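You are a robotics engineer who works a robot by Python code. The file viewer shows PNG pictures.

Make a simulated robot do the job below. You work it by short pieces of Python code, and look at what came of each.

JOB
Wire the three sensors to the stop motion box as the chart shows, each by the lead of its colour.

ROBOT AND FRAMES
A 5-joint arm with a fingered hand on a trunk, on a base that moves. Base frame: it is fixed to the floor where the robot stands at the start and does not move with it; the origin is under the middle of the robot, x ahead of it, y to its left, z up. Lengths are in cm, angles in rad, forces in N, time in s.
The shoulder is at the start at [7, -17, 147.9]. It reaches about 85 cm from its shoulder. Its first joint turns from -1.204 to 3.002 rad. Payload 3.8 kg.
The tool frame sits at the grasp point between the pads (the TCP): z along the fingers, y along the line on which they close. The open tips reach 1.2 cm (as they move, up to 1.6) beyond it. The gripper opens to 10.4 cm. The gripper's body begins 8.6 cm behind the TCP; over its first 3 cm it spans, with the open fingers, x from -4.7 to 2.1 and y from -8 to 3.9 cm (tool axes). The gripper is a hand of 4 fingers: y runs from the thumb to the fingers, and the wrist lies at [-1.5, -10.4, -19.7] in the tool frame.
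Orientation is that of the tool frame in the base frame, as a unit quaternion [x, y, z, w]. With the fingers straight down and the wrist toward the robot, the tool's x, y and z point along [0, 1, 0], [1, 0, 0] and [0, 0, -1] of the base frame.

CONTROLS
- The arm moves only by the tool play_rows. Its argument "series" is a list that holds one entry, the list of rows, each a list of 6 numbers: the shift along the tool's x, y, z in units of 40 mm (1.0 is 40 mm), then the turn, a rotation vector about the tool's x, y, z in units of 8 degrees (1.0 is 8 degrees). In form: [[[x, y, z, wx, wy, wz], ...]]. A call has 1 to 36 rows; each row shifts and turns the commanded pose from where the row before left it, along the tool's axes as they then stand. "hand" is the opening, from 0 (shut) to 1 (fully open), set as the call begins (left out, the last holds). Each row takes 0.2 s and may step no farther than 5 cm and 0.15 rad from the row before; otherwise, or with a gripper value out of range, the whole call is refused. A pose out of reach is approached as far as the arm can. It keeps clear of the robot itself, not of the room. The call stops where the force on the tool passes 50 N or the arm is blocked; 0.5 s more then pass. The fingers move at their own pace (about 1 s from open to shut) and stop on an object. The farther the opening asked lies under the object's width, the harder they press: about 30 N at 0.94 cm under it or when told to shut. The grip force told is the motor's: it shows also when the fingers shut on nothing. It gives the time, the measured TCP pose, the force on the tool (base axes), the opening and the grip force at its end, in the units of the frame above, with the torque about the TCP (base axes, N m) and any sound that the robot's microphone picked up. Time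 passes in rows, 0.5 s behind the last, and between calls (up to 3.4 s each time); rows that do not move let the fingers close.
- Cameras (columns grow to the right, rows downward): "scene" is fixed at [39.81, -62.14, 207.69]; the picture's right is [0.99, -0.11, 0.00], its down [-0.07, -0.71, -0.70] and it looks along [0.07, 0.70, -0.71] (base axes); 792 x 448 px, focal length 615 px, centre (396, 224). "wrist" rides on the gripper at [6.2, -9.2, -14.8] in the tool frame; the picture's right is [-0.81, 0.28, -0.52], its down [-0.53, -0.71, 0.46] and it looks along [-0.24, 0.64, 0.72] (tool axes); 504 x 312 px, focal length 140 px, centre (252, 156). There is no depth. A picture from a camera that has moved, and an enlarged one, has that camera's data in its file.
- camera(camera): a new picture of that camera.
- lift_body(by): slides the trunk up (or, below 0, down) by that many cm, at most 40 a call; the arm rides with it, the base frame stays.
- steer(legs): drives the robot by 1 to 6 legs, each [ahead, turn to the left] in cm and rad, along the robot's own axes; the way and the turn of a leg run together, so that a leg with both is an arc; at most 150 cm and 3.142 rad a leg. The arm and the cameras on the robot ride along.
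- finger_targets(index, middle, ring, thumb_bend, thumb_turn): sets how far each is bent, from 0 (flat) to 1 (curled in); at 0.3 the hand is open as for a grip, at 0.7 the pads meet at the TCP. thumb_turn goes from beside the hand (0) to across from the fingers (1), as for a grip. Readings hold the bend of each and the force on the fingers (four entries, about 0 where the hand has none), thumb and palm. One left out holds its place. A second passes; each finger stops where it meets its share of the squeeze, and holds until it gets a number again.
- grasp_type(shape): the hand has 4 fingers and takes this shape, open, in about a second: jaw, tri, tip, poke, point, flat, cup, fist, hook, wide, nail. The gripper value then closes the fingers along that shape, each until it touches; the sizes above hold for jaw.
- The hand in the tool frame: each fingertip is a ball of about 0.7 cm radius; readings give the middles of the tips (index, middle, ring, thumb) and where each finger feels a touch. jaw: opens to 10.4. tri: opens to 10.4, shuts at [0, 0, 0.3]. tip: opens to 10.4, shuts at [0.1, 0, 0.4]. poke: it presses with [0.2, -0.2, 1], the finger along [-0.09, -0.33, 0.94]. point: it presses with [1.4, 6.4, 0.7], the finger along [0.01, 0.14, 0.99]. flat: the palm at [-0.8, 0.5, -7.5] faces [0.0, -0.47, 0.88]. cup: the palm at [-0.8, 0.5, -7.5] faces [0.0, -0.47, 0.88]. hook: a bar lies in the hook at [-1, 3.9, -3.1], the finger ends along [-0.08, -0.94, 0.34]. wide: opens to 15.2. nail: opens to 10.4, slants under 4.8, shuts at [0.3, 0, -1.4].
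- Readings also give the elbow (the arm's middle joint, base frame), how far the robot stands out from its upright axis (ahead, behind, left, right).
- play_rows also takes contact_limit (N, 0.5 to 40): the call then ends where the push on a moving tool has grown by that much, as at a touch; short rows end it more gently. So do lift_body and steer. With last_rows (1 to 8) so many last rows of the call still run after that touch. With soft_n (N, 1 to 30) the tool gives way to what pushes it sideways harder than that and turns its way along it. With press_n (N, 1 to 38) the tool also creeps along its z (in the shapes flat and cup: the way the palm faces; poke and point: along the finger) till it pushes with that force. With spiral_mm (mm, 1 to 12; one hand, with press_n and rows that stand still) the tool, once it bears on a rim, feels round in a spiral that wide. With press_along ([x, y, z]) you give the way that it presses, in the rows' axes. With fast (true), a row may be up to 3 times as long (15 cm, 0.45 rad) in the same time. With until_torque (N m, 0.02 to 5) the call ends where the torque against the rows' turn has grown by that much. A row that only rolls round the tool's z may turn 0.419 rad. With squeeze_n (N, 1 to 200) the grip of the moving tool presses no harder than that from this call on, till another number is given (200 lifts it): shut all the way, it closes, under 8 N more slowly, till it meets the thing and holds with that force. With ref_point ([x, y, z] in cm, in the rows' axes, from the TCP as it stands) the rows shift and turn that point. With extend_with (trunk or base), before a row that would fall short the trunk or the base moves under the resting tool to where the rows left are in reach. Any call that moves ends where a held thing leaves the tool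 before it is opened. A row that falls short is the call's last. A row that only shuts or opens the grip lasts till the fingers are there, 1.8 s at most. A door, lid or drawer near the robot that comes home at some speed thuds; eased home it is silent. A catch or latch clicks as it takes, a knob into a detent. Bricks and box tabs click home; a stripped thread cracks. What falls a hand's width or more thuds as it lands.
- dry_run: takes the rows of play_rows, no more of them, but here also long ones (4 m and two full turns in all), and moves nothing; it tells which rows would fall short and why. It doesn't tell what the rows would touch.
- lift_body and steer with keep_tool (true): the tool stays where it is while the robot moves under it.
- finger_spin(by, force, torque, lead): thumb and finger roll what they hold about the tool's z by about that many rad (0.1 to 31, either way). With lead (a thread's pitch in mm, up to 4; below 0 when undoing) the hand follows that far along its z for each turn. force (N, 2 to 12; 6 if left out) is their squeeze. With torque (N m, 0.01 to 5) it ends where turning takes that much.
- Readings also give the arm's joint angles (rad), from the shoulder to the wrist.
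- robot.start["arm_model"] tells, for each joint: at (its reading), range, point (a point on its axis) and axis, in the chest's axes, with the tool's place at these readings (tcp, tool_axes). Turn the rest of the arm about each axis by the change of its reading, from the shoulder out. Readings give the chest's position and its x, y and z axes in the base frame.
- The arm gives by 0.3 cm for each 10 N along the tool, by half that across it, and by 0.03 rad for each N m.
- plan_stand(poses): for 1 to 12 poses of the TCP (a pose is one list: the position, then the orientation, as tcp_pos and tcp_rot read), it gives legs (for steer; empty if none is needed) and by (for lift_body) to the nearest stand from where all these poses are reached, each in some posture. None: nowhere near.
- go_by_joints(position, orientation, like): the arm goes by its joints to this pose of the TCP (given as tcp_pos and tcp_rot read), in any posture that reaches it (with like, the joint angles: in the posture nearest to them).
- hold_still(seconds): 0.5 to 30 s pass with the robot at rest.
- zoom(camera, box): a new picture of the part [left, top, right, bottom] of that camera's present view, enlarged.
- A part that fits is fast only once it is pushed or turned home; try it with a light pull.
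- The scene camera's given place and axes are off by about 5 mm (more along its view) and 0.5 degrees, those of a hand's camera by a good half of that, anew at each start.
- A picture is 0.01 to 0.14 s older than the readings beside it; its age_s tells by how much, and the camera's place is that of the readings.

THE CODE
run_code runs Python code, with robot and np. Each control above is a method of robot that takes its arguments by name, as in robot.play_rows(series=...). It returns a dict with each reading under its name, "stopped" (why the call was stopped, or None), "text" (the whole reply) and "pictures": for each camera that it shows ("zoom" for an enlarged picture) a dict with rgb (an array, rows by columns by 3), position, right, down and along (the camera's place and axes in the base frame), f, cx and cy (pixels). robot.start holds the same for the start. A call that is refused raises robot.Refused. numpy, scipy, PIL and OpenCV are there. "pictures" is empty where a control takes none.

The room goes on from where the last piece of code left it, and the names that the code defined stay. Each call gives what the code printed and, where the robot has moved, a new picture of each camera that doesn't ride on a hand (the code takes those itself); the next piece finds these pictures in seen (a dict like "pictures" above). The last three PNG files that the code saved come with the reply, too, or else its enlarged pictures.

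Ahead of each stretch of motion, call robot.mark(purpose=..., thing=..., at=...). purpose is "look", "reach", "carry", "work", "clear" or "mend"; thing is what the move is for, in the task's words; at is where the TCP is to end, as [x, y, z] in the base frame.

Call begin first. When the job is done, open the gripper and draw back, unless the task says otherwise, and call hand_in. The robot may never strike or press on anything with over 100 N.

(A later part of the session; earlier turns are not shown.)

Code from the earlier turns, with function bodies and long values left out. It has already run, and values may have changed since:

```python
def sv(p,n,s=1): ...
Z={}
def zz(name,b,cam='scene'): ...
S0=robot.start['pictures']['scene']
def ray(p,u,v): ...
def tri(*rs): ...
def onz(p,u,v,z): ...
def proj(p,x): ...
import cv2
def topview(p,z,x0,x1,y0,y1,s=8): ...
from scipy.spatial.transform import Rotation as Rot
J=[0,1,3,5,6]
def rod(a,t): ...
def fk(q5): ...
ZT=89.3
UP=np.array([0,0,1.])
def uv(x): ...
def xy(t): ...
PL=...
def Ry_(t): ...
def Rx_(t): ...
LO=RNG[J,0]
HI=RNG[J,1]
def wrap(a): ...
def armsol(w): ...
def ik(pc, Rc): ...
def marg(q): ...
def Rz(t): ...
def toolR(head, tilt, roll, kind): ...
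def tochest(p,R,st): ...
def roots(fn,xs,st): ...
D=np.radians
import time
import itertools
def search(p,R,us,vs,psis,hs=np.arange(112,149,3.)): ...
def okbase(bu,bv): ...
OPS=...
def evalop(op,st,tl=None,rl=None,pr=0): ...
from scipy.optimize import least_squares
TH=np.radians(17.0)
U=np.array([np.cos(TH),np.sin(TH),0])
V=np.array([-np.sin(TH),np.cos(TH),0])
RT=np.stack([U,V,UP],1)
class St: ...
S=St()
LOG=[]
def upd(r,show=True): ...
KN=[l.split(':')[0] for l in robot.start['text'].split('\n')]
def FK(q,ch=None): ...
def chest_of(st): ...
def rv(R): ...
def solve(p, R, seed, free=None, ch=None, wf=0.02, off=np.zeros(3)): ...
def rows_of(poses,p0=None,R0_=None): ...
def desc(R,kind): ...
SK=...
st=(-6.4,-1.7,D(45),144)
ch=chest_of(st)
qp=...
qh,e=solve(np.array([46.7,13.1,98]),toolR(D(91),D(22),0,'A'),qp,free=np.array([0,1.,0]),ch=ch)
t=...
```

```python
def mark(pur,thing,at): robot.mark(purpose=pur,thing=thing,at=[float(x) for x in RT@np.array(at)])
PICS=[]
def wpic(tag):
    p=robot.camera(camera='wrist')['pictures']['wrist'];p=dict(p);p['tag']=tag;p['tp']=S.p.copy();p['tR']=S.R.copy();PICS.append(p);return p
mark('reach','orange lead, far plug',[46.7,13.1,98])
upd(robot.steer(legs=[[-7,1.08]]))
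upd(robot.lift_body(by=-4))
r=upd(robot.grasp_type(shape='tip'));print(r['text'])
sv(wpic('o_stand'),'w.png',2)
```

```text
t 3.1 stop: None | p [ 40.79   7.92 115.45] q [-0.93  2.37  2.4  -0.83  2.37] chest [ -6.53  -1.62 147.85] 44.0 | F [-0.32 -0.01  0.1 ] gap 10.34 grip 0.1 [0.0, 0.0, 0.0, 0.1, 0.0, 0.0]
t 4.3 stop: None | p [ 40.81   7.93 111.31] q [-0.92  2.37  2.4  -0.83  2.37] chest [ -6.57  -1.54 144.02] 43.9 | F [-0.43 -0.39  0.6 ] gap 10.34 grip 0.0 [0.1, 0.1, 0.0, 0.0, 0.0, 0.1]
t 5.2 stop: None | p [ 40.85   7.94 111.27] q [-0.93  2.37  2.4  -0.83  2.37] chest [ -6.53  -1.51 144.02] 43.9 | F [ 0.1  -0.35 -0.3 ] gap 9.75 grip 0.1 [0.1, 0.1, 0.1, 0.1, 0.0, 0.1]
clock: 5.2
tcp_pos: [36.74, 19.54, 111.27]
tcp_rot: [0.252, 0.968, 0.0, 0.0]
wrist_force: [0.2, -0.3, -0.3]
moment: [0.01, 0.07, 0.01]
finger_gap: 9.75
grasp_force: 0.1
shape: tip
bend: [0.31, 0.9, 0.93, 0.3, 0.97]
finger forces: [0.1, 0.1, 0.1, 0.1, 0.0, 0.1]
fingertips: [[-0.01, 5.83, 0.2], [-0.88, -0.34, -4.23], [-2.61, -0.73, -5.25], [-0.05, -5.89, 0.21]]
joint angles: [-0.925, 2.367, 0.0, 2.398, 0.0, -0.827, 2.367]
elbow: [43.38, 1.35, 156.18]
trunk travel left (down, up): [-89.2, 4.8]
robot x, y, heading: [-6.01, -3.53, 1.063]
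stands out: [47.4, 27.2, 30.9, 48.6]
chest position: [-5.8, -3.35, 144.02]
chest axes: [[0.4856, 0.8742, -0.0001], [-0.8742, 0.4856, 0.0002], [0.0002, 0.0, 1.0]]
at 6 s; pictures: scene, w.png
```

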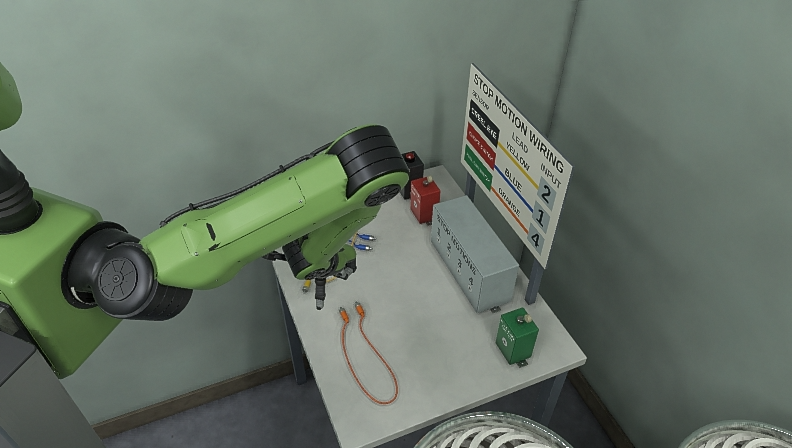

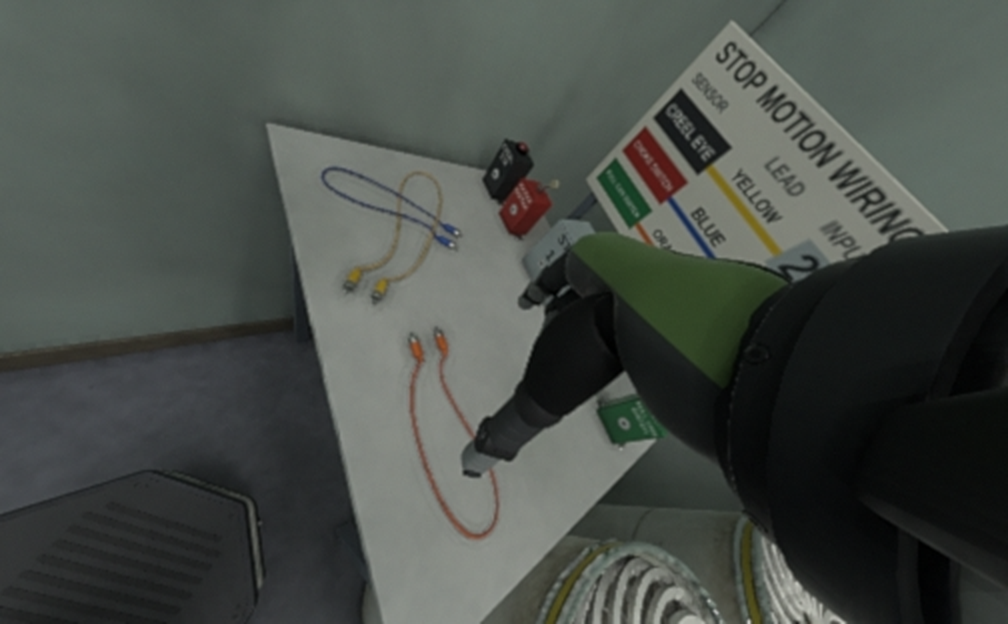

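```python
def T2B(x): return RT@np.array(x,float)
def zat(cam,X,base=None,mag=6):
    base=base or robot.camera(camera=cam)['pictures'][cam]
    H,W=base['rgb'].shape[:2];u,v=proj(base,T2B(X));w,h=W/mag,H/mag
    l=min(max(u-w/2,0),W-w);t=min(max(v-h/2,0),H-h)
    p=dict(robot.zoom(camera=cam,box=[int(round(l)),int(round(t)),int(round(l))+int(round(w)),int(round(t))+int(round(h))])['pictures']['zoom'])
    p['cam']=cam;p['tp']=S.p.copy();p['tR']=S.R.copy();return p
def montage(ps,name,cols=2,marks=None):
    ims=[]
    for i,p in enumerate(ps):
        im=np.ascontiguousarray(p['rgb']).copy()
        if marks and marks[i] is not None:
            for m in np.atleast_2d(marks[i]): cv2.drawMarker(im,(int(round(m[0]-.5)),int(round(m[1]-.5))),(255,0,255),cv2.MARKER_CROSS,9,1)
        ims.append(im)
    H=max(i.shape[0] for i in ims);W=max(i.shape[1] for i in ims);rows=(len(ims)+cols-1)//cols
    M=np.zeros((H*rows,W*cols,3),np.uint8)
    for i,im in enumerate(ims): M[(i//cols)*H:(i//cols)*H+im.shape[0],(i%cols)*W:(i%cols)*W+im.shape[1]]=im
    sv(M,name)
def hole(p,guess,rad=30):
    g=cv2.GaussianBlur(p['rgb'].astype('f4').min(2),(0,0),1.0)
    x0,y0=int(max(guess[0]-rad,0)),int(max(guess[1]-rad,0));c=g[y0:int(guess[1]+rad),x0:int(guess[0]+rad)]
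    best=None
    for th in np.linspace(c.min()+10,c.max()-10,14):
        n,lab,stt,cen=cv2.connectedComponentsWithStats((c<th).astype('u1'))
        for i in range(1,n):
            x,y,w,h,a=stt[i]
            if x==0 or y==0 or x+w==c.shape[1] or y+h==c.shape[0] or a<8: continue
            m=(lab==i).astype('u1');ring=(cv2.dilate(m,np.ones((7,7)))-cv2.dilate(m,np.ones((3,3))))>0
            (ex,ey),(ea,eb),_=cv2.minAreaRect(np.argwhere(m)[:,::-1].astype('f4'))
            fill=a/((ea+1)*(eb+1))
            if fill<.62: continue
            sc=np.percentile(c[ring],10)-c[m>0].mean()-abs(th-(np.median(c[ring])+c[m>0].min())/2)-.5*np.hypot(cen[i][0]+x0-guess[0],cen[i][1]+y0-guess[1])
            if best is None or sc>best[0]: best=(sc,cen[i][0]+x0+.5,cen[i][1]+y0+.5)
    return None if best is None else np.array(best[1:])
OBS=[]  # (name, picture, pixel)
ps=[];ms=[]
for k in ('grn','blk','red'):
    p=zat('wrist',SK[k]);h=hole(p,proj(p,T2B(SK[k])),40);ps.append(p);ms.append(h);print(k,h,proj(p,T2B(SK[k])))
p=zat('wrist',[44.7,14,90]);ps.append(p);ms.append(None)
p=zat('wrist',[38.5,24,90]);ps.append(p);ms.append(None)
p=zat('wrist',[56,33,90]);ps.append(p);ms.append(None)
W1=ps;M1=ms
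montage(ps,'m.png',2,ms)
SS={};ps=[];ms=[]
for k,(n,a) in {'blk':('c',(180,212)),'red':('c',(271,353)),'1':('d',(227,110)),'2':('d',(272,180)),'3':('d',(319,252)),'4':('d',(369,328)),'grn':('e',(298,279))}.items():
    Z[n]['cam']='scene';h=hole(Z[n],a,16);print(k,a,h);SS[k]=(Z[n],h if h is not None else np.array(a)+.5)
p=zat('scene',S.p);sv(p,'s.png');SF=p
print([proj(p,T2B(S.p+S.R@np.array(t))) for t in S.r['fingertips']])
```

```text
grn None [253.42 153.27]
blk [243.98 131.36] [251.04 155.13]
red [244.97 124.16] [254.29 153.54]
blk (180, 212) [180.12 212.86]
red (271, 353) [271.5 353.5]
1 (227, 110) [226.64 110.56]
2 (272, 180) [271.5 179.5]
3 (319, 252) [318.63 252.27]
4 (369, 328) [368.22 328.5 ]
grn (298, 279) [297.71 279.54]
[array([469.41, 107.08]), array([404.36, 153.5 ]), array([444.22, 156.96]), array([314.92, 350.82])]
at 12 s; pictures: m.png, s.png
```

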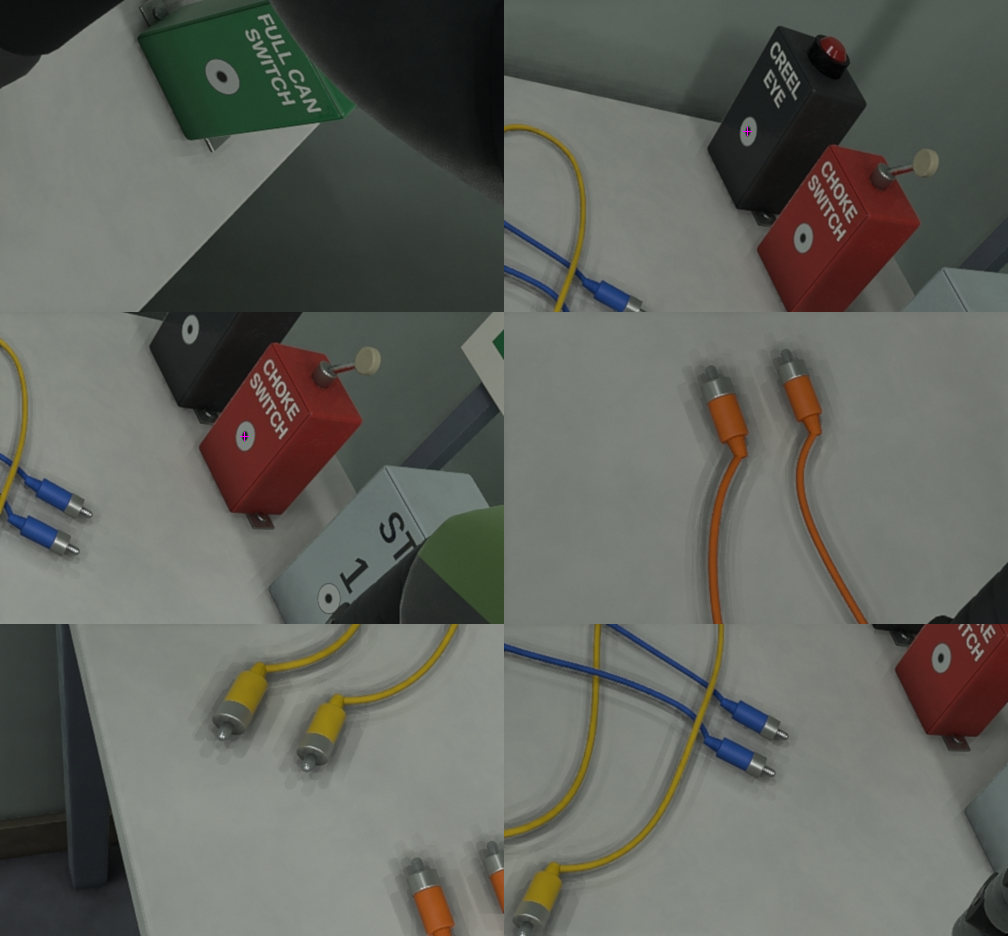

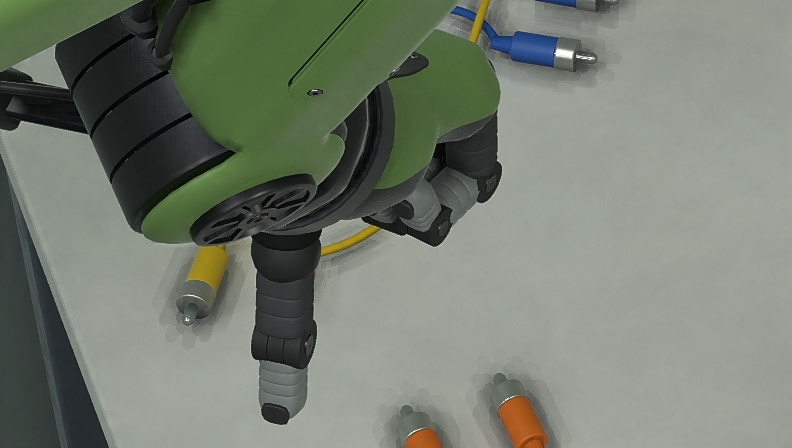

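```python
for n in ('a','b','c','d','e','f','g'): Z[n]['cam']='scene'
for n in ('w1','w2','w3','w4','w5','w6','w7'): Z[n]['cam']='wrist'
CAL={'scene':np.zeros(6),'wrist':np.zeros(6)}
def campose(p,cal=None,ex=None):
    c=(cal or CAL)[p['cam']];Rc=RT.T@np.stack([p['right'],p['down'],p['along']],1);o=RT.T@np.array(p['position'])
    o=o+Rc@c[:3];Rc=Rc@Rot.from_rotvec(c[3:]).as_matrix()
    if ex is not None: o=o+ex[:3];Rc=Rot.from_rotvec(ex[3:]).as_matrix()@Rc
    return o,Rc
def pj(p,X,cal=None,ex=None):
    o,Rc=campose(p,cal,ex);q=(np.array(X,float)-o)@Rc
    return np.stack([p['cx']+p['f']*q[...,0]/q[...,2],p['cy']+p['f']*q[...,1]/q[...,2]],-1)
def ry(p,px):
    o,Rc=campose(p);d=Rc@np.array([(px[0]-p['cx'])/p['f'],(px[1]-p['cy'])/p['f'],1]);return o,d/np.linalg.norm(d)
def atz(p,px,z):
    o,d=ry(p,px);return o+d*(z-o[2])/d[2]
OBS=[(k,p,h,1.) for k,(p,h) in SS.items()]
OBS+=[('grn',W1[0],hole(W1[0],(222,76),16),1.),('blk',W1[1],M1[1],1.),('red',W1[2],M1[2],1.),('1',W1[2],hole(W1[2],(328,286),16),1.)]
OBS+=[('grn',Z['w3'],hole(Z['w3'],(212,209),16),1.),('4',Z['w1'],hole(Z['w1'],(213,79),12),1.),('3',Z['w1'],hole(Z['w1'],(120,34),12),1.)]
for k,n,a,w,b in [('b1','a',(571,262),5,(279,113)),('b2','a',(549,321),5,(265,149)),('y1','b',(117,182),4,(225,110)),('y2','b',(206,195),4,(308,142)),('o1','b',(335,274),3,(207,61)),('o2','b',(428,242),3,(282,43))]:
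    OBS+=[(k,Z[n],np.array(a)+.5,2.),(k,W1[w],np.array(b)+.5,2.)]
for i,(a,b) in enumerate([((331,416),(271,295)),((789,375),(413,225)),((369,256),(274,147)),((279,121),(143,81)),((502,207),(306,117)),((402,400),(295,277)),((243,77),(40,132))]):
    OBS+=[(f'g{i}',Z['e'],np.array(a)+.5,3.),(f'g{i}',Z['w3'],np.array(b)+.5,3.)]
FIX=[(SF,S.p+S.R@np.array(S.r['fingertips'][3]),np.array([283.5,401]),3.)]
print([(o[0],o[2]) for o in OBS[7:14]])
LM={}
def BA(verbose=True):
    names=sorted({o[0] for o in OBS});keys=[]
    def key(p): return tuple(np.round(p['position'],0))+tuple(np.round(p['along'],1)) if p['cam']=='wrist' else None
    for o in OBS:
        k=key(o[1])
        if k and k not in keys: keys.append(k)
    x0=np.r_[CAL['scene'],CAL['wrist'],np.zeros(6*len(keys))]
    for n in names:
        rs=[ry(o[1],o[2]) for o in OBS if o[0]==n]
        x0=np.r_[x0,LM[n] if n in LM else (tri(*rs)[0] if len(rs)>1 else SK[n])]
    nk=12+6*len(keys)
    def f(x):
        cal={'scene':x[:6],'wrist':x[6:12]};L=dict(zip(names,x[nk:].reshape(-1,3)));ex=x[12:nk].reshape(-1,6)
        r=[x[:6]/np.r_[.5,.5,.8,[D(.5)]*3],x[6:12]/np.r_[.3,.3,.4,[D(.3)]*3],(ex/np.r_[[.04]*3,[D(.08)]*3]).ravel()]
        for n,p,px,s in OBS:
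            k=key(p);r.append((pj(p,L[n],cal,ex[keys.index(k)] if k else None)-px)/s)
        for p,X,px,s in FIX: r.append((pj(p,X,cal)-px)/s)
        zs=np.array([L[k][2] for k in SK]);r.append((zs-zs.mean())/.03)
        A=np.array([[1,L[k][1]] for k in SK]);us=np.array([L[k][0] for k in SK]);r.append((us-A@np.linalg.lstsq(A,us,rcond=None)[0])/.05)
        zs=np.array([L[k][2] for k in ('b1','b2','y1','y2','o1','o2')]);r.append((zs-zs.mean())/.06)
        return np.concatenate(r)
    s=least_squares(f,x0,loss='soft_l1',f_scale=2);x=s.x
    CAL['scene']=x[:6];CAL['wrist']=x[6:12];LM.update(zip(names,x[nk:].reshape(-1,3)))
    sd=np.sqrt(np.diag(np.linalg.inv(s.jac.T@s.jac)));SD=dict(zip(names,sd[nk:].reshape(-1,3)))
    print('cost',round(s.cost,1),'n',len(s.fun)-len(x),'scene',x[:3],np.degrees(x[3:6]),'wrist',x[6:9],np.degrees(x[9:12]))
    if verbose:
        for n in names:
            if n[0]!='g' or n=='grn': print(n,LM[n],'sd',SD[n])
    rr=s.fun[nk:nk+2*(len(OBS)+len(FIX))].reshape(-1,2)
    print('big',[((OBS[i][0] if i<len(OBS) else 'fix'),i,rr[i].round(1)) for i in range(len(rr)) if np.abs(rr[i]).max()>2])
BA()
ft=[S.p+S.R@np.array(t) for t in S.r['fingertips']]
ps=[zat('wrist',ft[0]),zat('wrist',ft[3])]
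montage(ps,'m.png',2,[pj(ps[0],ft[0]),pj(ps[1],ft[3])]);print(pj(ps[0],ft[0]),pj(ps[1],ft[3]),[.7*840/np.linalg.norm(campose(ps[0])[0]-ft[i]) for i in (0,3)]);FT1=(ps,ft)
```

```text
[('grn', array([221.84,  76.81])), ('blk', array([243.98, 131.36])), ('red', array([244.97, 124.16])), ('1', array([328.56, 286.54])), ('grn', array([212.21, 209.73])), ('4', array([213.9 ,  79.97])), ('3', array([119.34,  33.32]))]
cost 4.4 n 42 scene [ 0.33 -0.18 -0.5 ] [ 0.75  0.29 -0.37] wrist [-0.18  0.02 -0.13] [-0.1   0.12  0.14]
1 [75.53 28.1  91.45] sd [0.37 0.44 0.39]
2 [75.51 22.11 91.45] sd [0.37 0.42 0.39]
3 [75.48 16.14 91.45] sd [0.37 0.39 0.39]
4 [75.45 10.15 91.45] sd [0.37 0.36 0.39]
b1 [61.77 38.59 87.15] sd [0.32 0.52 0.44]
b2 [59.47 35.55 87.15] sd [0.3  0.49 0.44]
blk [75.65 54.02 91.45] sd [0.39 0.6  0.39]
grn [75.38 -6.81 91.45] sd [0.38 0.3  0.39]
o1 [45.18 19.77 87.16] sd [0.21 0.34 0.44]
o2 [49.31 19.89 87.16] sd [0.23 0.35 0.44]
red [75.6  43.05 91.45] sd [0.38 0.53 0.39]
y1 [38.38 28.03 87.15] sd [0.18 0.38 0.45]
y2 [41.58 25.87 87.15] sd [0.19 0.37 0.45]
big []
[255.61 153.75] [261.44 147.27] [np.float64(26.190222185493024), np.float64(34.99082953445149)]
at 15 s; pictures: m.png
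```

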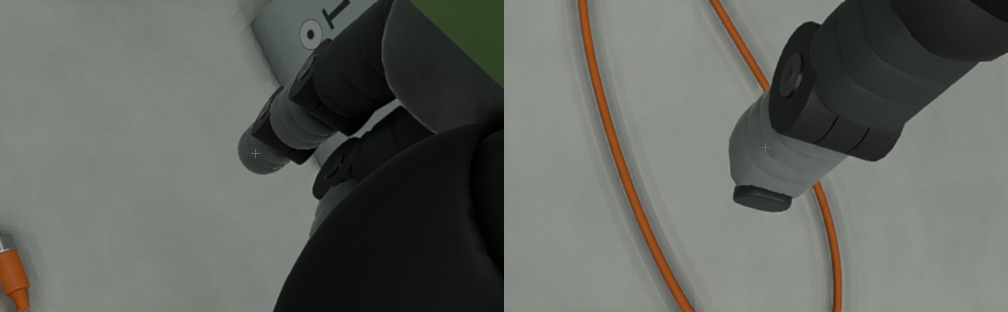

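```python
ZT=86.43
SK={k:LM[k].copy() for k in SK};SV={k:v[1] for k,v in SK.items()}
print('wall',atz(Z['f'],(170,262),0),atz(Z['f'],(410,180),0),'leg',atz(Z['f'],(427,222),0))
S0['cam']='scene'
print('table',atz(S0,(256,214),ZT),atz(Z['c'],(438,120),ZT),atz(Z['e'],(789,375),ZT))
PG={}
for k,(n,a,b) in PL.items():
    a=atz(Z[n],np.array(a)+.5,ZT+.72);tip=LM[k];d=tip-a;d[2]=0;print(k,a,tip,np.linalg.norm(d).round(2),np.degrees(np.arctan2(d[1],d[0])).round(1));PG[k]=(tip,np.arctan2(d[1],d[0]))
def evalop(op,st,tl=None,rl=None,pr=0):
    kind,p_,h_,sk=op
    if tl is None: tl=[5,12,19,26,33] if kind=='A' else [38,43,48,53]
    if rl is None: rl=np.arange(-10,71,10) if kind=='A' else np.arange(-70,31,10)
    out=[]
    for a,b,s in roots(lambda x:(np.array([*p_,ZT+1.1]),toolR(D(h_),x,D(pr),kind)),D(np.array(tl)),st):
        for ro,b2,s2 in roots(lambda x:(SK[sk]+[-2.1,0,.3],toolR(0,a,x,kind)),D(np.array(rl)),st):
            out.append((round(min(marg(s[0]),marg(s2[0])),2),round(np.degrees(a)),round(np.degrees(ro)),b,b2,s[0].round(2),s2[0].round(2)))
    return out
def mkop(k,kind,sk):
    tip,h=PG[k];return (kind,(tip-2.9*np.array([np.cos(h),np.sin(h),0]))[:2],np.degrees(h),sk)
for h in (144,140,136,132):
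    st=(S.cp[0],S.cp[1],D(43.9),h)
    print(h,evalop(mkop('o2','A','grn'),st),evalop(mkop('o1','A','4'),st))
```

```text
wall [10.18 62.67  0.  ] [35.95 62.47  0.  ] leg [36.18 56.87  0.  ]
table [34.13 61.64 86.43] [93.51 61.11 86.43] [ 93.13 -15.27  86.43]
b1 [58.87 40.72 87.15] [61.77 38.59 87.15] 3.6 -36.3
b2 [56.49 37.65 87.15] [59.47 35.55 87.15] 3.65 -35.3
y1 [40.53 31.35 87.15] [38.38 28.03 87.15] 3.96 -123.0
y2 [43.79 29.21 87.15] [41.58 25.87 87.15] 3.99 -123.4
o1 [45.28 16.16 87.15] [45.18 19.77 87.16] 3.61 91.6
o2 [49.37 16.2  87.15] [49.31 19.89 87.16] 3.69 91.0
144 [] []
140 [(0.61, 24, 18, 0, 0, array([ 0.02,  0.23,  1.58, -0.87,  0.98]), array([ 0.64,  0.59,  0.64, -1.2 ,  2.2 ]))] []
136 [(0.63, 23, 16, 0, 0, array([ 0.03,  0.24,  1.72, -1.04,  0.97]), array([ 0.63,  0.62,  0.79, -1.37,  2.16]))] [(0.59, 27, 33, 0, 0, array([-0.09,  0.21,  1.83, -0.99,  1.  ]), array([ 0.82,  0.41,  0.63, -1.21,  2.34]))]
132 [(0.49, 21, 14, 0, 0, array([ 0.06,  0.26,  1.83, -1.21,  0.95]), array([ 0.66,  0.64,  0.89, -1.52,  2.1 ]))] [(0.56, 25, 31, 0, 0, array([-0.06,  0.23,  1.95, -1.16,  0.99]), array([ 0.83,  0.42,  0.75, -1.38,  2.3 ]))]
at 15 s; pictures: none, as the robot has not moved
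```

```python
def resample(qs,ch=None,vmax=3.2,wmax=0.13,jmax=0.2,nmin=3):
    P=[FK(q,ch)[:2] for q in qs]
    c=[0]+[max(np.linalg.norm(P[i+1][0]-P[i][0])/vmax,np.linalg.norm(rv(P[i][1].T@P[i+1][1]))/wmax,np.abs(qs[i+1]-qs[i]).max()/jmax,1e-6) for i in range(len(qs)-1)]
    c=np.cumsum(c);n=max(int(np.ceil(c[-1]+2)),nmin)
    w=np.minimum(1,np.minimum(np.arange(n)+.7,n-np.arange(n)-.3)/2.2);s=np.cumsum(w)/w.sum()*c[-1]
    return [np.array([np.interp(x,c,np.array(qs)[:,j]) for j in range(5)]) for x in s]
def jpath(q0,q1,ch=None,wpos=.08,arch=0.,n=30,bulge=None):
    p0=FK(q0,ch)[0];p1=FK(q1,ch)[0];qs=[q0]
    for s in np.linspace(0,1,n+1)[1:-1]:
        ql=q0+(q1-q0)*s;pl=p0+(p1-p0)*s+(UP*arch+(0 if bulge is None else np.array(bulge)))*4*s*(1-s)
        r=least_squares(lambda q:np.r_[q-ql,(FK(q,ch)[0]-pl)*wpos],np.clip(ql,LO+.051,HI-.051),bounds=(LO+.05,HI-.05));qs.append(r.x)
    return qs+[q1]
def poses_of(qs):
    # model poses, corrected by the model's present error
    t,R,_=FK(S.q);dp=S.p-t;dR=R.T@S.R;n=len(qs);out=[]
    for i,q in enumerate(qs):
        t,R,_=FK(q);k=1-(i+1)/n;out.append((t+dp*k,R@Rot.from_rotvec(rv(dR)*k).as_matrix()))
    return out
def showq(qs,kind,ch=None,step=2):
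    for q in list(qs[::step])+[qs[-1]]:
        t,R,pts=FK(q,ch);d=desc(R,kind);print(t,[float(v) for v in d.values()],'el',pts[2].round(0),'wr',pts[3].round(0),q)
def dry(rows):
    r=robot.dry_run(series=[rows]);print('DRY:',r['text'][:600]);return r
EY=np.array([0,1.,0])
tip,h=PG['o2'];d=np.array([np.cos(h),np.sin(h),0]);G=tip-2.55*d
ch135=(S.cp-[0,0,9],S.cR)
qp,e=solve(G,toolR(h,D(23),0,'A'),np.array([0,.24,1.72,-1,1]),free=EY,ch=ch135,off=np.array([0,0,.5]));print(qp,e,desc(FK(qp,ch135)[1],'A'))
qh,e=solve(G+UP*6,toolR(h,D(23),0,'A'),qp,free=EY,ch=ch135,off=np.array([0,0,.5]));print(qh,e,desc(FK(qh,ch135)[1],'A'))
qs=resample(jpath(S.q,qh,wpos=.1));showq(qs,'A');rows=rows_of(poses_of(qs));print(len(rows));dry(rows)
print(FK(S.q)[0]-S.p)
```

```text
[ 0.04  0.24  1.75 -1.09  0.96] 0.0004735477351601026 {'yhead': np.float64(1.0), 'yroll': np.float64(0.0), 'tilt': np.float64(22.0)}
[ 0.1   0.26  1.91 -1.33  0.93] 0.0013397935092430422 {'yhead': np.float64(1.0), 'yroll': np.float64(0.0), 'tilt': np.float64(19.3)}
[ 41.25   7.78 111.45] [43.8, 0.4, 1.1] el [ 42. -13. 156.] wr [ 35.  -1. 131.] [-0.91  2.31  2.39 -0.8   2.32]
[ 42.38   6.93 111.92] [39.6, 4.4, 9.6] el [ 40. -24. 151.] wr [ 36.  -4. 130.] [-0.8   1.96  2.36 -0.7   2.12]
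[ 43.01   6.84 111.87] [30.5, 9.6, 20.4] el [ 36. -32. 142.] wr [ 36.  -7. 128.] [-0.69  1.58  2.34 -0.66  1.95]
[ 43.81   7.41 111.12] [18.6, 12.5, 30.6] el [ 29. -35. 133.] wr [ 34.  -8. 125.] [-0.59  1.22  2.31 -0.68  1.81]
[ 45.01   8.73 109.57] [5.0, 11.3, 38.9] el [ 23. -33. 123.] wr [ 33.  -6. 122.] [-0.47  0.87  2.27 -0.77  1.69]
[ 46.87  12.1  106.49] [-6.3, 5.8, 38.7] el [ 18. -24. 114.] wr [ 34.   0. 120.] [-0.24  0.5   2.17 -1.01  1.44]
[ 48.67  15.81 103.63] [-3.2, 2.0, 25.7] el [ 20. -14. 112.] wr [ 37.   7. 120.] [ 0.    0.31  2.   -1.25  1.09]
[ 49.36  17.18 102.63] [1.0, 0.0, 19.3] el [ 21. -11. 112.] wr [ 39.   9. 121.] [ 0.1   0.26  1.91 -1.33  0.93]
[ 49.36  17.18 102.63] [1.0, 0.0, 19.3] el [ 21. -11. 112.] wr [ 39.   9. 121.] [ 0.1   0.26  1.91 -1.33  0.93]
15
DRY: every row is in reach
fingertips at the last pose, as now bent (base frame): [[47.5, 32.8, 102.5], [42.4, 28.5, 106.8], [42.6, 26.7, 107.0], [36.3, 29.1, 102.5]]
[-0.04  0.08  0.09]
at 17 s; pictures: scene
```

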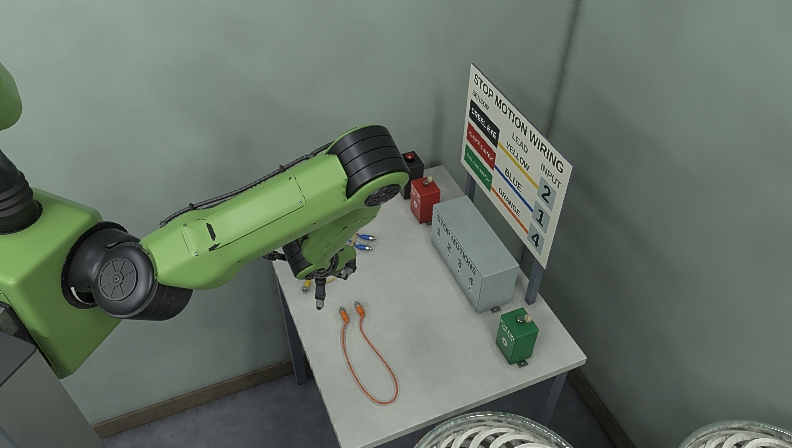

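```python
def play(qs=None,poses=None,**kw):
    rows=rows_of(poses if poses is not None else poses_of(qs));tgt=(poses or poses_of(qs))[-1]
    r=upd(robot.play_rows(series=[rows],**kw))
    print('   err',S.p-tgt[0],np.degrees(rv(tgt[1].T@S.R)));return r
qs=resample(jpath(S.q,qh,wpos=.04))
mark('reach','orange lead, far plug',G)
r=play(qs,hand=0.30);print(r['fingertips'],r['bend'])
p=wpic('o_hover');p['cam']='wrist';sv(p,'w.png',2)
ps=[zat('wrist',X,p) for X in (LM['o1'],LM['4'],LM['1'],LM['red'],LM['y2'],LM['b2'])];W2=ps
montage(ps,'m.png',2,[pj(q,[LM[k] for k in LM if len(k)<3 and k[0]!='g' or k in SK]) for q in ps])
```

```text
t 20.9 stop: None | p [ 49.25  17.13 102.71] q [ 0.1   0.26  1.92 -1.34  0.93] chest [ -6.55  -1.52 144.02] 43.9 | F [-0.46  0.87 -0.2 ] gap 2.8 grip 0.1 [0.0, 0.1, 0.0, 0.0, 0.0, 0.0]
    ["joints allow a turn about the tool's z of: [0.0, 0.0]"]
   err [-0.11 -0.05  0.08] [ 0.02  0.1  -0.19]
[[-0.08, 2.22, 0.41], [-0.92, -0.43, -4.7], [-2.48, -0.74, -5.54], [0.02, -2.32, 0.26]] [0.58, 0.93, 0.95, 0.59, 1.0]
at 21 s; pictures: scene, w.png, m.png
```

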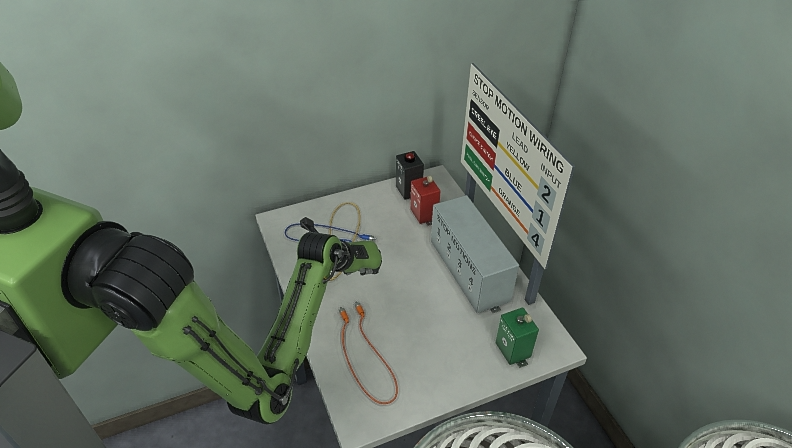

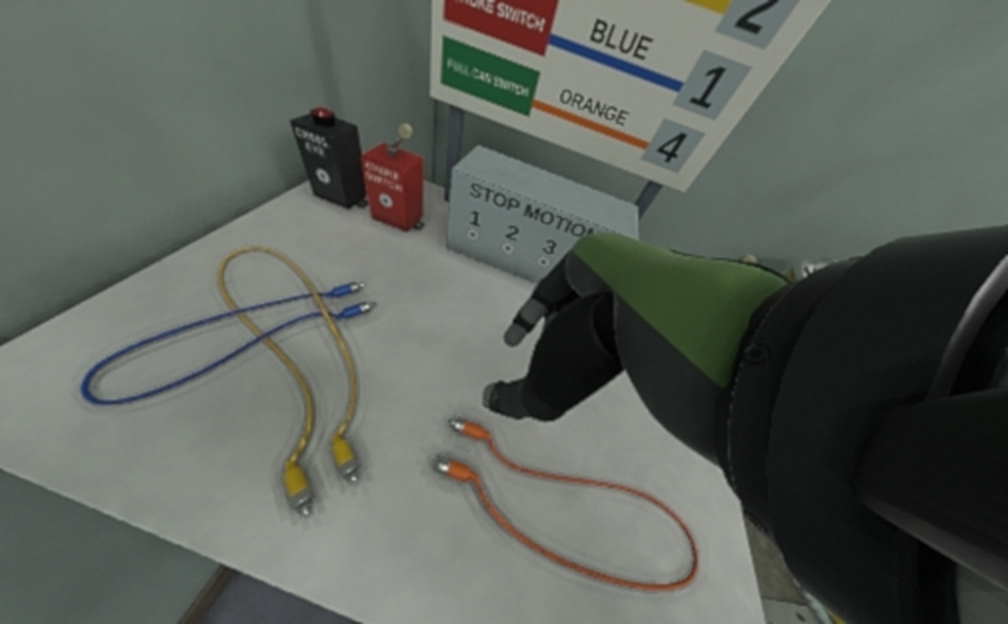

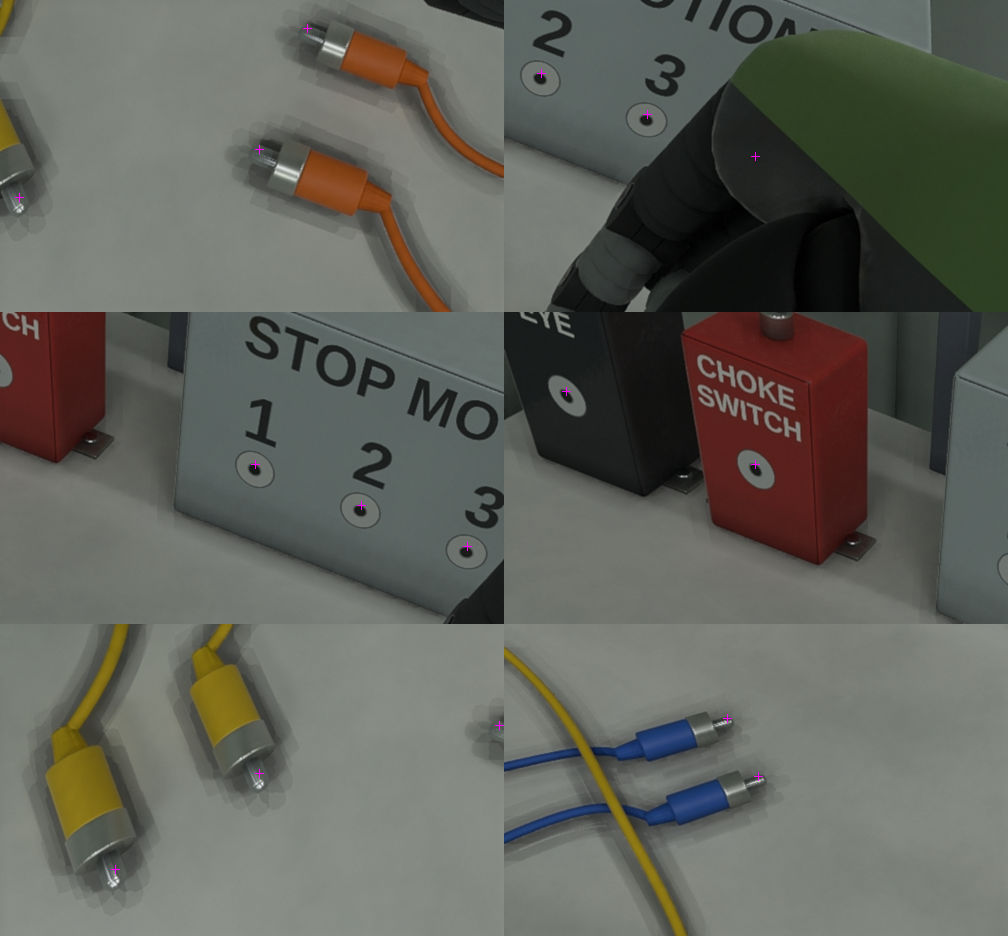

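```python
def addholes(p,keys,s=1.,rad=16):
    for k in keys:
        g=pj(p,LM[k])
        if not(10<g[0]<p['rgb'].shape[1]-10 and 10<g[1]<p['rgb'].shape[0]-10): continue
        h=hole(p,g,rad);print(k,g,h)
        if h is not None: OBS.append((k,p,h,s))
addholes(W2[2],['1','2','3']);addholes(W2[3],['blk','red'])
OBS+=[('o1',W2[0],np.array([262.,156]),2.),('o2',W2[0],np.array([312.,36]),2.),('y1',W2[4],np.array([112.,256]),2.5),('y2',W2[4],np.array([258.,160]),2.),('b1',W2[5],np.array([224.,97]),2.),('b2',W2[5],np.array([257.,156]),2.)]
BA()
upd(robot.lift_body(by=-9))
p=wpic('o_hover2');p['cam']='wrist';sv(p,'w.png',2)
ps=[zat('wrist',X,p) for X in (LM['o2']-[0,2,0],LM['2'],LM['red'],S.p)];W3=ps
ft=[S.p+S.R@np.array(t) for t in S.r['fingertips']]
montage(ps,'m.png',2,[pj(q,[LM[k] for k in LM if len(k)<3 and k[0]!='g' or k in SK]+[ft[0],ft[3]]) for q in ps]);print(S.r['fingertips'])
SF2=zat('scene',S.p-[0,0,2]);montage([SF2],'s.png',1,[pj(SF2,ft)])
```

```text
1 [255.19 152.44] [254.49 157.84]
2 [361.21 193.56] [360.04 198.96]
3 [467.63 234.88] [466.24 240.43]
blk [62.08 79.38] [62.47 84.31]
red [251.42 152.83] [251.5 158. ]
cost 8.3 n 64 scene [ 0.6  -0.29 -0.28] [ 0.68  0.14 -0.37] wrist [-0.34  0.05  0.03] [-0.    0.05  0.01]
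1 [75.45 28.3  91.17] sd [0.24 0.21 0.31]
2 [75.43 22.32 91.17] sd [0.23 0.2  0.31]
3 [75.41 16.35 91.17] sd [0.23 0.18 0.31]
4 [75.41 10.35 91.18] sd [0.23 0.18 0.31]
b1 [61.57 38.59 87.14] sd [0.21 0.26 0.32]
b2 [59.29 35.51 87.14] sd [0.2  0.24 0.32]
blk [75.52 54.23 91.18] sd [0.27 0.3  0.31]
grn [75.37 -6.62 91.18] sd [0.23 0.15 0.31]
o1 [45.08 19.77 87.16] sd [0.13 0.17 0.31]
o2 [49.17 19.85 87.16] sd [0.15 0.18 0.32]
red [75.49 43.25 91.18] sd [0.25 0.26 0.31]
y1 [38.24 28.03 87.14] sd [0.13 0.2  0.32]
y2 [41.43 25.87 87.15] sd [0.13 0.19 0.32]
big []
t 22.4 stop: None | p [49.25 17.26 93.79] q [ 0.1   0.26  1.91 -1.33  0.93] chest [ -6.55  -1.62 135.12] 43.9 | F [-0.82 -0.27  1.  ] gap 2.8 grip 0.1 [0.1, 0.0, 0.1, 0.0, 0.0, 0.1]
[[-0.08, 2.22, 0.41], [-0.92, -0.43, -4.7], [-2.48, -0.74, -5.54], [0.02, -2.32, 0.26]]
at 22 s; pictures: scene, w.png, m.png, s.png
```

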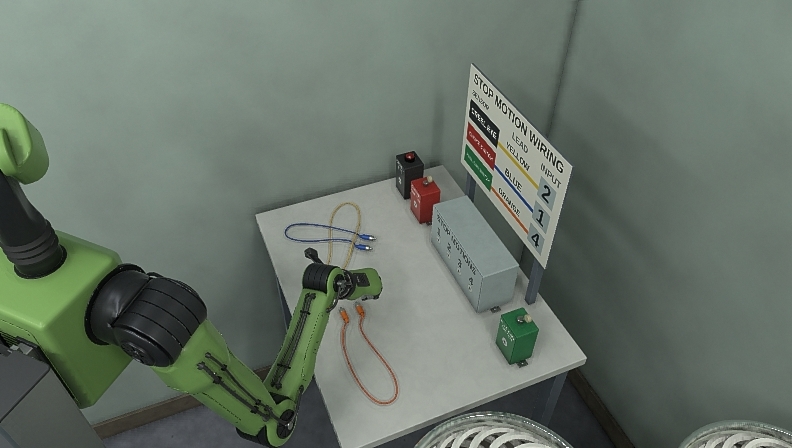

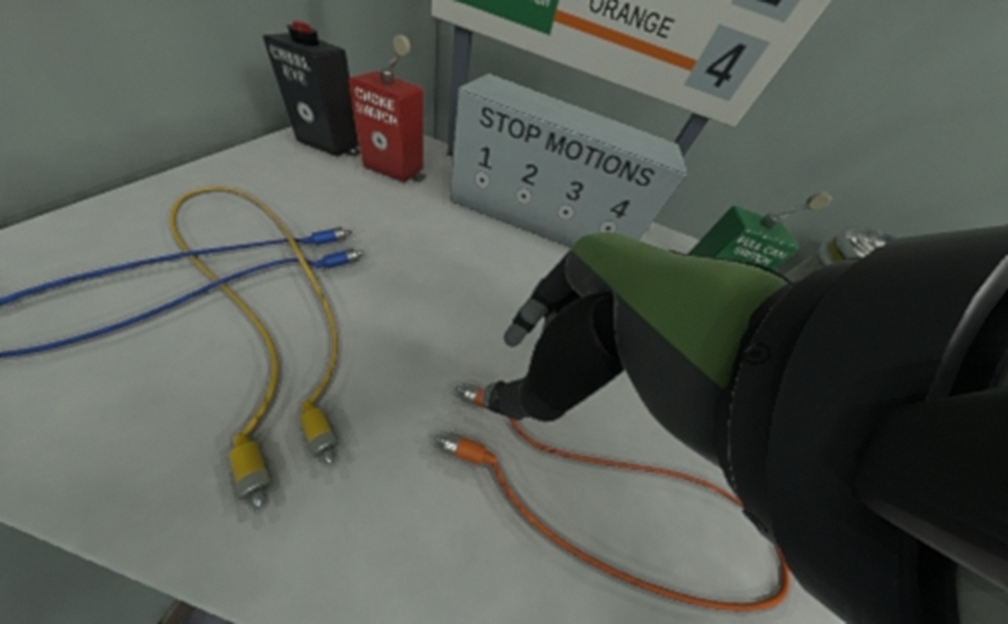

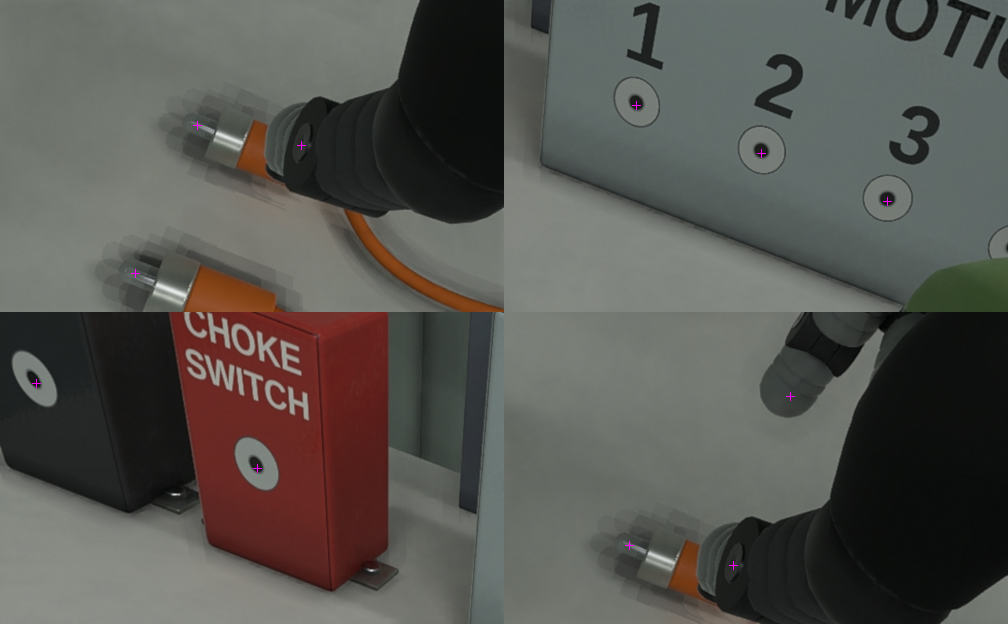

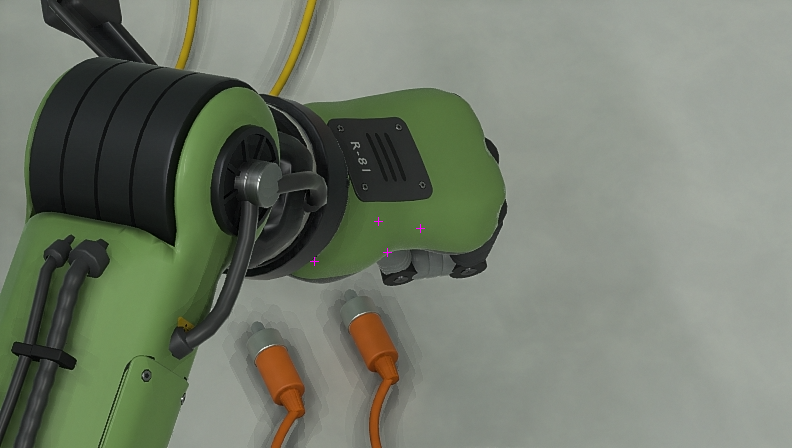

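```python
addholes(W3[1],['1','2','3']);addholes(W3[2],['blk','red'])
OBS+=[('o2',W3[0],np.array([195.,126]),2.5),('o1',W3[0],np.array([135.,270]),2.5)]
FIX+=[(W3[3],ft[0],np.array([285.,77]),4.)]
BA(False)
OFF=np.array([-0.03,-0.05,0.37])
def line(p0,p1,R,free,seed,off=OFF,n=12,ch=None):
    qs=[];q=seed
    for s in np.linspace(0,1,n+1):
        q,e=solve(p0+(p1-p0)*s,R,q,free=free,off=off,ch=ch)
        if e>.05: print('  !ik',s,e,q)
        qs.append(q)
    return qs
a=atz(Z['b'],(461.5,308.5),LM['o2'][2]);tip=LM['o2'];h=np.arctan2(*(tip-a)[[1,0]]);d=np.array([np.cos(h),np.sin(h),0]);G=tip-2.55*d;print(G,np.degrees(h))
Rg=toolR(h,D(22),0,'A')
qs=line(S.p+S.R@OFF,G+UP*1.6,Rg,EY,S.q);qs=resample(qs,vmax=2.2)
r=play(qs,hand=0.245);print(r['fingertips'])
ft=[S.p+S.R@np.array(t) for t in S.r['fingertips']];print(ft[0],ft[3])
ps=[zat('wrist',G,mag=4),zat('scene',G)];montage(ps,'m.png',2,[pj(q,[LM['o2'],LM['o1'],G,ft[0],ft[3]]) for q in ps])
```

```text
1 [132.85 105.52] [132.29 102.6 ]
2 [257.43 153.26] [257.39 150.52]
3 [383.07 201.35] [383.44 198.86]
blk [36.5  71.42] [33.91 67.35]
red [257.74 156.01] [256.1  152.48]
cost 10.9 n 80 scene [ 0.65 -0.22 -0.15] [ 0.69  0.1  -0.36] wrist [-0.3   0.15 -0.  ] [0.02 0.06 0.02]
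big []
[49.15 17.25 87.23] 91.6023274507127
t 24.0 stop: None | p [48.96 17.19 89.09] q [ 0.05  0.24  1.79 -1.16  0.94] chest [ -6.52  -1.62 135.12] 43.9 | F [-0.16  0.15  0.3 ] gap 2.52 grip 0.0 [0.0, 0.0, 0.0, 0.0, 0.1, 0.0]
    ["joints allow a turn about the tool's z of: [0.0, 0.0]"]
   err [-0.24  0.04 -0.09] [ 0.35 -0.19  0.31]
[[0.02, 1.9, 0.44], [-0.92, -0.43, -4.7], [-2.48, -0.74, -5.54], [0.03, -2.13, 0.28]]
[50.86 17.41 88.67] [46.83 17.26 88.86]
at 24 s; pictures: scene, m.png
```

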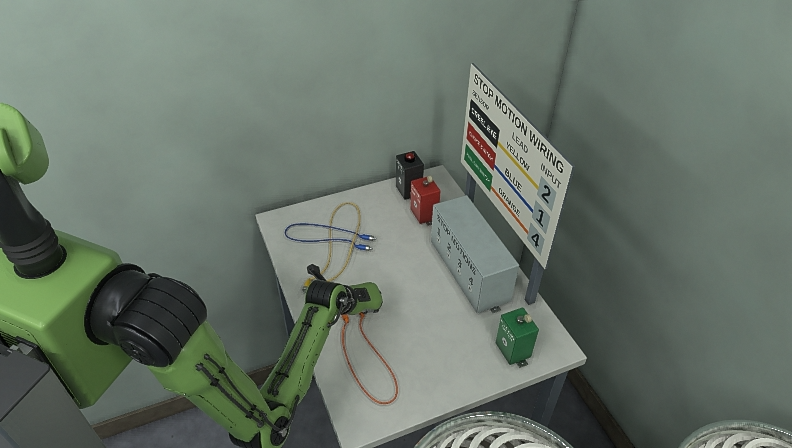

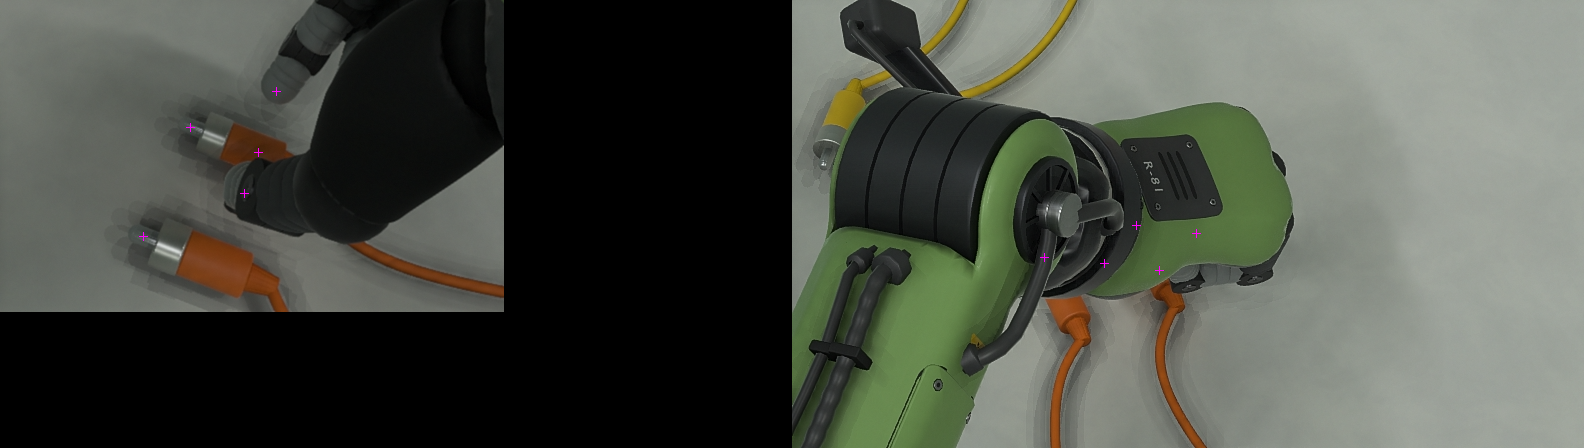

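```python
OFF=np.array([0.02,-0.1,0.37])
qs=line(S.p+S.R@OFF,G+UP*.8,Rg,EY,S.q,n=2)[1:]+line(G+UP*.8,G-UP*.6,Rg,EY,S.q,n=4)[1:]
r=play(qs,contact_limit=3);print(r['text'])
ft=[S.p+S.R@np.array(t) for t in S.r['fingertips']];print(ft[0],ft[3])
ps=[zat('wrist',G,mag=6)];montage(ps,'m.png',1,[pj(q,[LM['o2'],LM['o1'],G,ft[0],ft[3]]) for q in ps])
```

```text
t 25.9 stop: stopped in row 6: the force on the tool changed by as much as was asked; the commanded pose now lies on the row's line, as far along as the tool got | p [49.25 17.1  87.38] q [ 0.04  0.24  1.74 -1.07  0.94] chest [ -6.53  -1.63 135.11] 43.9 | F [0.28 0.23 0.5 ] gap 2.51 grip 0.0 [0.0, 0.1, 0.0, 0.1, 0.2, 0.1]
    ["joints allow a turn about the tool's z of: [0.0, 0.0]", "stopped in row 6: the force on the tool changed by as much as was asked; the commanded pose now lies on the row's line, as far along as the tool got"]
   err [ 0.05 -0.05  0.4 ] [-0.15 -0.2  -0.07]
clock: 25.9
tcp_pos: [42.1, 30.75, 87.38]
tcp_rot: [0.573, 0.798, 0.111, -0.152]
wrist_force: [0.2, 0.3, 0.5]
moment: [-0.05, 0.01, -0.02]
finger_gap: 2.51
grasp_force: 0.0
shape: tip
bend: [0.6, 0.93, 0.95, 0.61, 1.0]
finger forces: [0.0, 0.1, 0.0, 0.1, 0.2, 0.1]
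fingertips: [[0.02, 1.9, 0.44], [-0.92, -0.43, -4.7], [-2.48, -0.74, -5.54], [0.03, -2.13, 0.28]]
joint angles: [0.037, 0.241, 0.0, 1.735, 0.0, -1.068, 0.944]
elbow: [21.49, -6.02, 102.16]
joints allow a turn about the tool's z of: [0.0, 0.0]
trunk travel left (down, up): [-80.5, 13.5]
robot x, y, heading: [-6.01, -3.53, 1.063]
stands out: [56.5, 27.2, 30.9, 33.0]
chest position: [-5.77, -3.47, 135.11]
chest axes: [[0.4856, 0.8742, 0.0001], [-0.8742, 0.4856, 0.0002], [0.0001, -0.0002, 1.0]]
stopped in row 6: the force on the tool changed by as much as was asked; the commanded pose now lies on the row's line, as far along as the tool got
[51.15 17.33 86.98] [47.12 17.17 87.12]
at 26 s; pictures: scene, m.png
```

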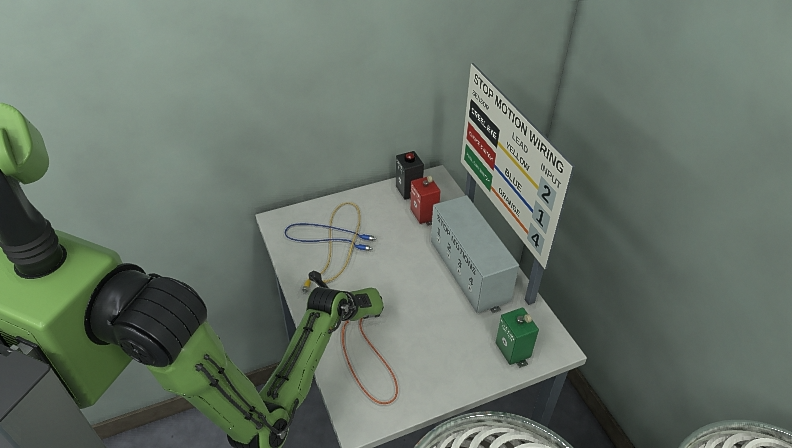

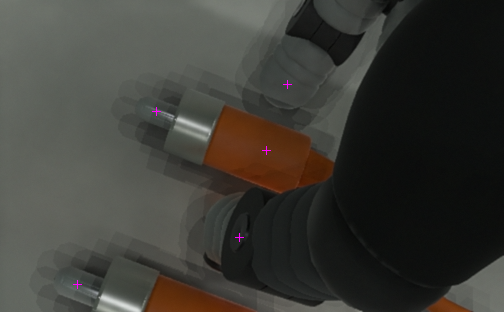

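```python
r=upd(robot.play_rows(series=[[[0]*6]*2],hand=0.0,squeeze_n=30));print(r['text'])
ft=[S.p+S.R@np.array(t) for t in S.r['fingertips']];print(ft[0],ft[3])
ps=[zat('wrist',G,mag=6)];montage(ps,'m.png',1,[pj(q,[LM['o2'],LM['o1'],G,ft[0],ft[3]]) for q in ps])
```

```text
t 27.1 stop: None | p [49.26 17.06 87.4 ] q [ 0.04  0.24  1.74 -1.07  0.94] chest [ -6.54  -1.63 135.12] 43.9 | F [ 0.18 -0.79  0.9 ] gap 0.62 grip 13.5 [15.5, 0.1, 0.1, 0.0, 16.7, 0.0]
    ['mean force: [0.11, -0.06, 0.73]', 'touch: [[0.12, 0.56, 0.51], -, -, [-0.03, -0.76, 0.36]]', "joints allow a turn about the tool's z of: [0.0, 0.0]"]
clock: 27.1
tcp_pos: [42.12, 30.72, 87.4]
tcp_rot: [0.573, 0.798, 0.111, -0.152]
wrist_force: [0.4, -0.7, 0.9]
mean force: [0.11, -0.06, 0.73]
moment: [0.01, -0.01, 0.0]
finger_gap: 0.62
grasp_force: 13.5
shape: tip
bend: [0.67, 0.96, 0.98, 0.67, 1.0]
finger forces: [15.5, 0.1, 0.1, 0.0, 16.7, 0.0]
fingertips: [[0.15, 1.0, 0.39], [-0.86, -0.41, -5.1], [-2.48, -0.7, -5.92], [0.03, -1.22, 0.3]]
touch: [[0.12, 0.56, 0.51], -, -, [-0.03, -0.76, 0.36]]
joint angles: [0.035, 0.243, 0.0, 1.735, 0.0, -1.066, 0.944]
elbow: [21.49, -6.02, 102.16]
joints allow a turn about the tool's z of: [0.0, 0.0]
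trunk travel left (down, up): [-80.5, 13.5]
robot x, y, heading: [-6.01, -3.53, 1.063]
stands out: [55.9, 27.2, 30.9, 33.1]
chest position: [-5.78, -3.47, 135.12]
chest axes: [[0.4856, 0.8742, 0.0001], [-0.8742, 0.4856, 0.0001], [0.0, -0.0002, 1.0]]
[50.25 17.37 87.1 ] [48.04 17.17 87.13]
at 28 s; pictures: scene, m.png
```

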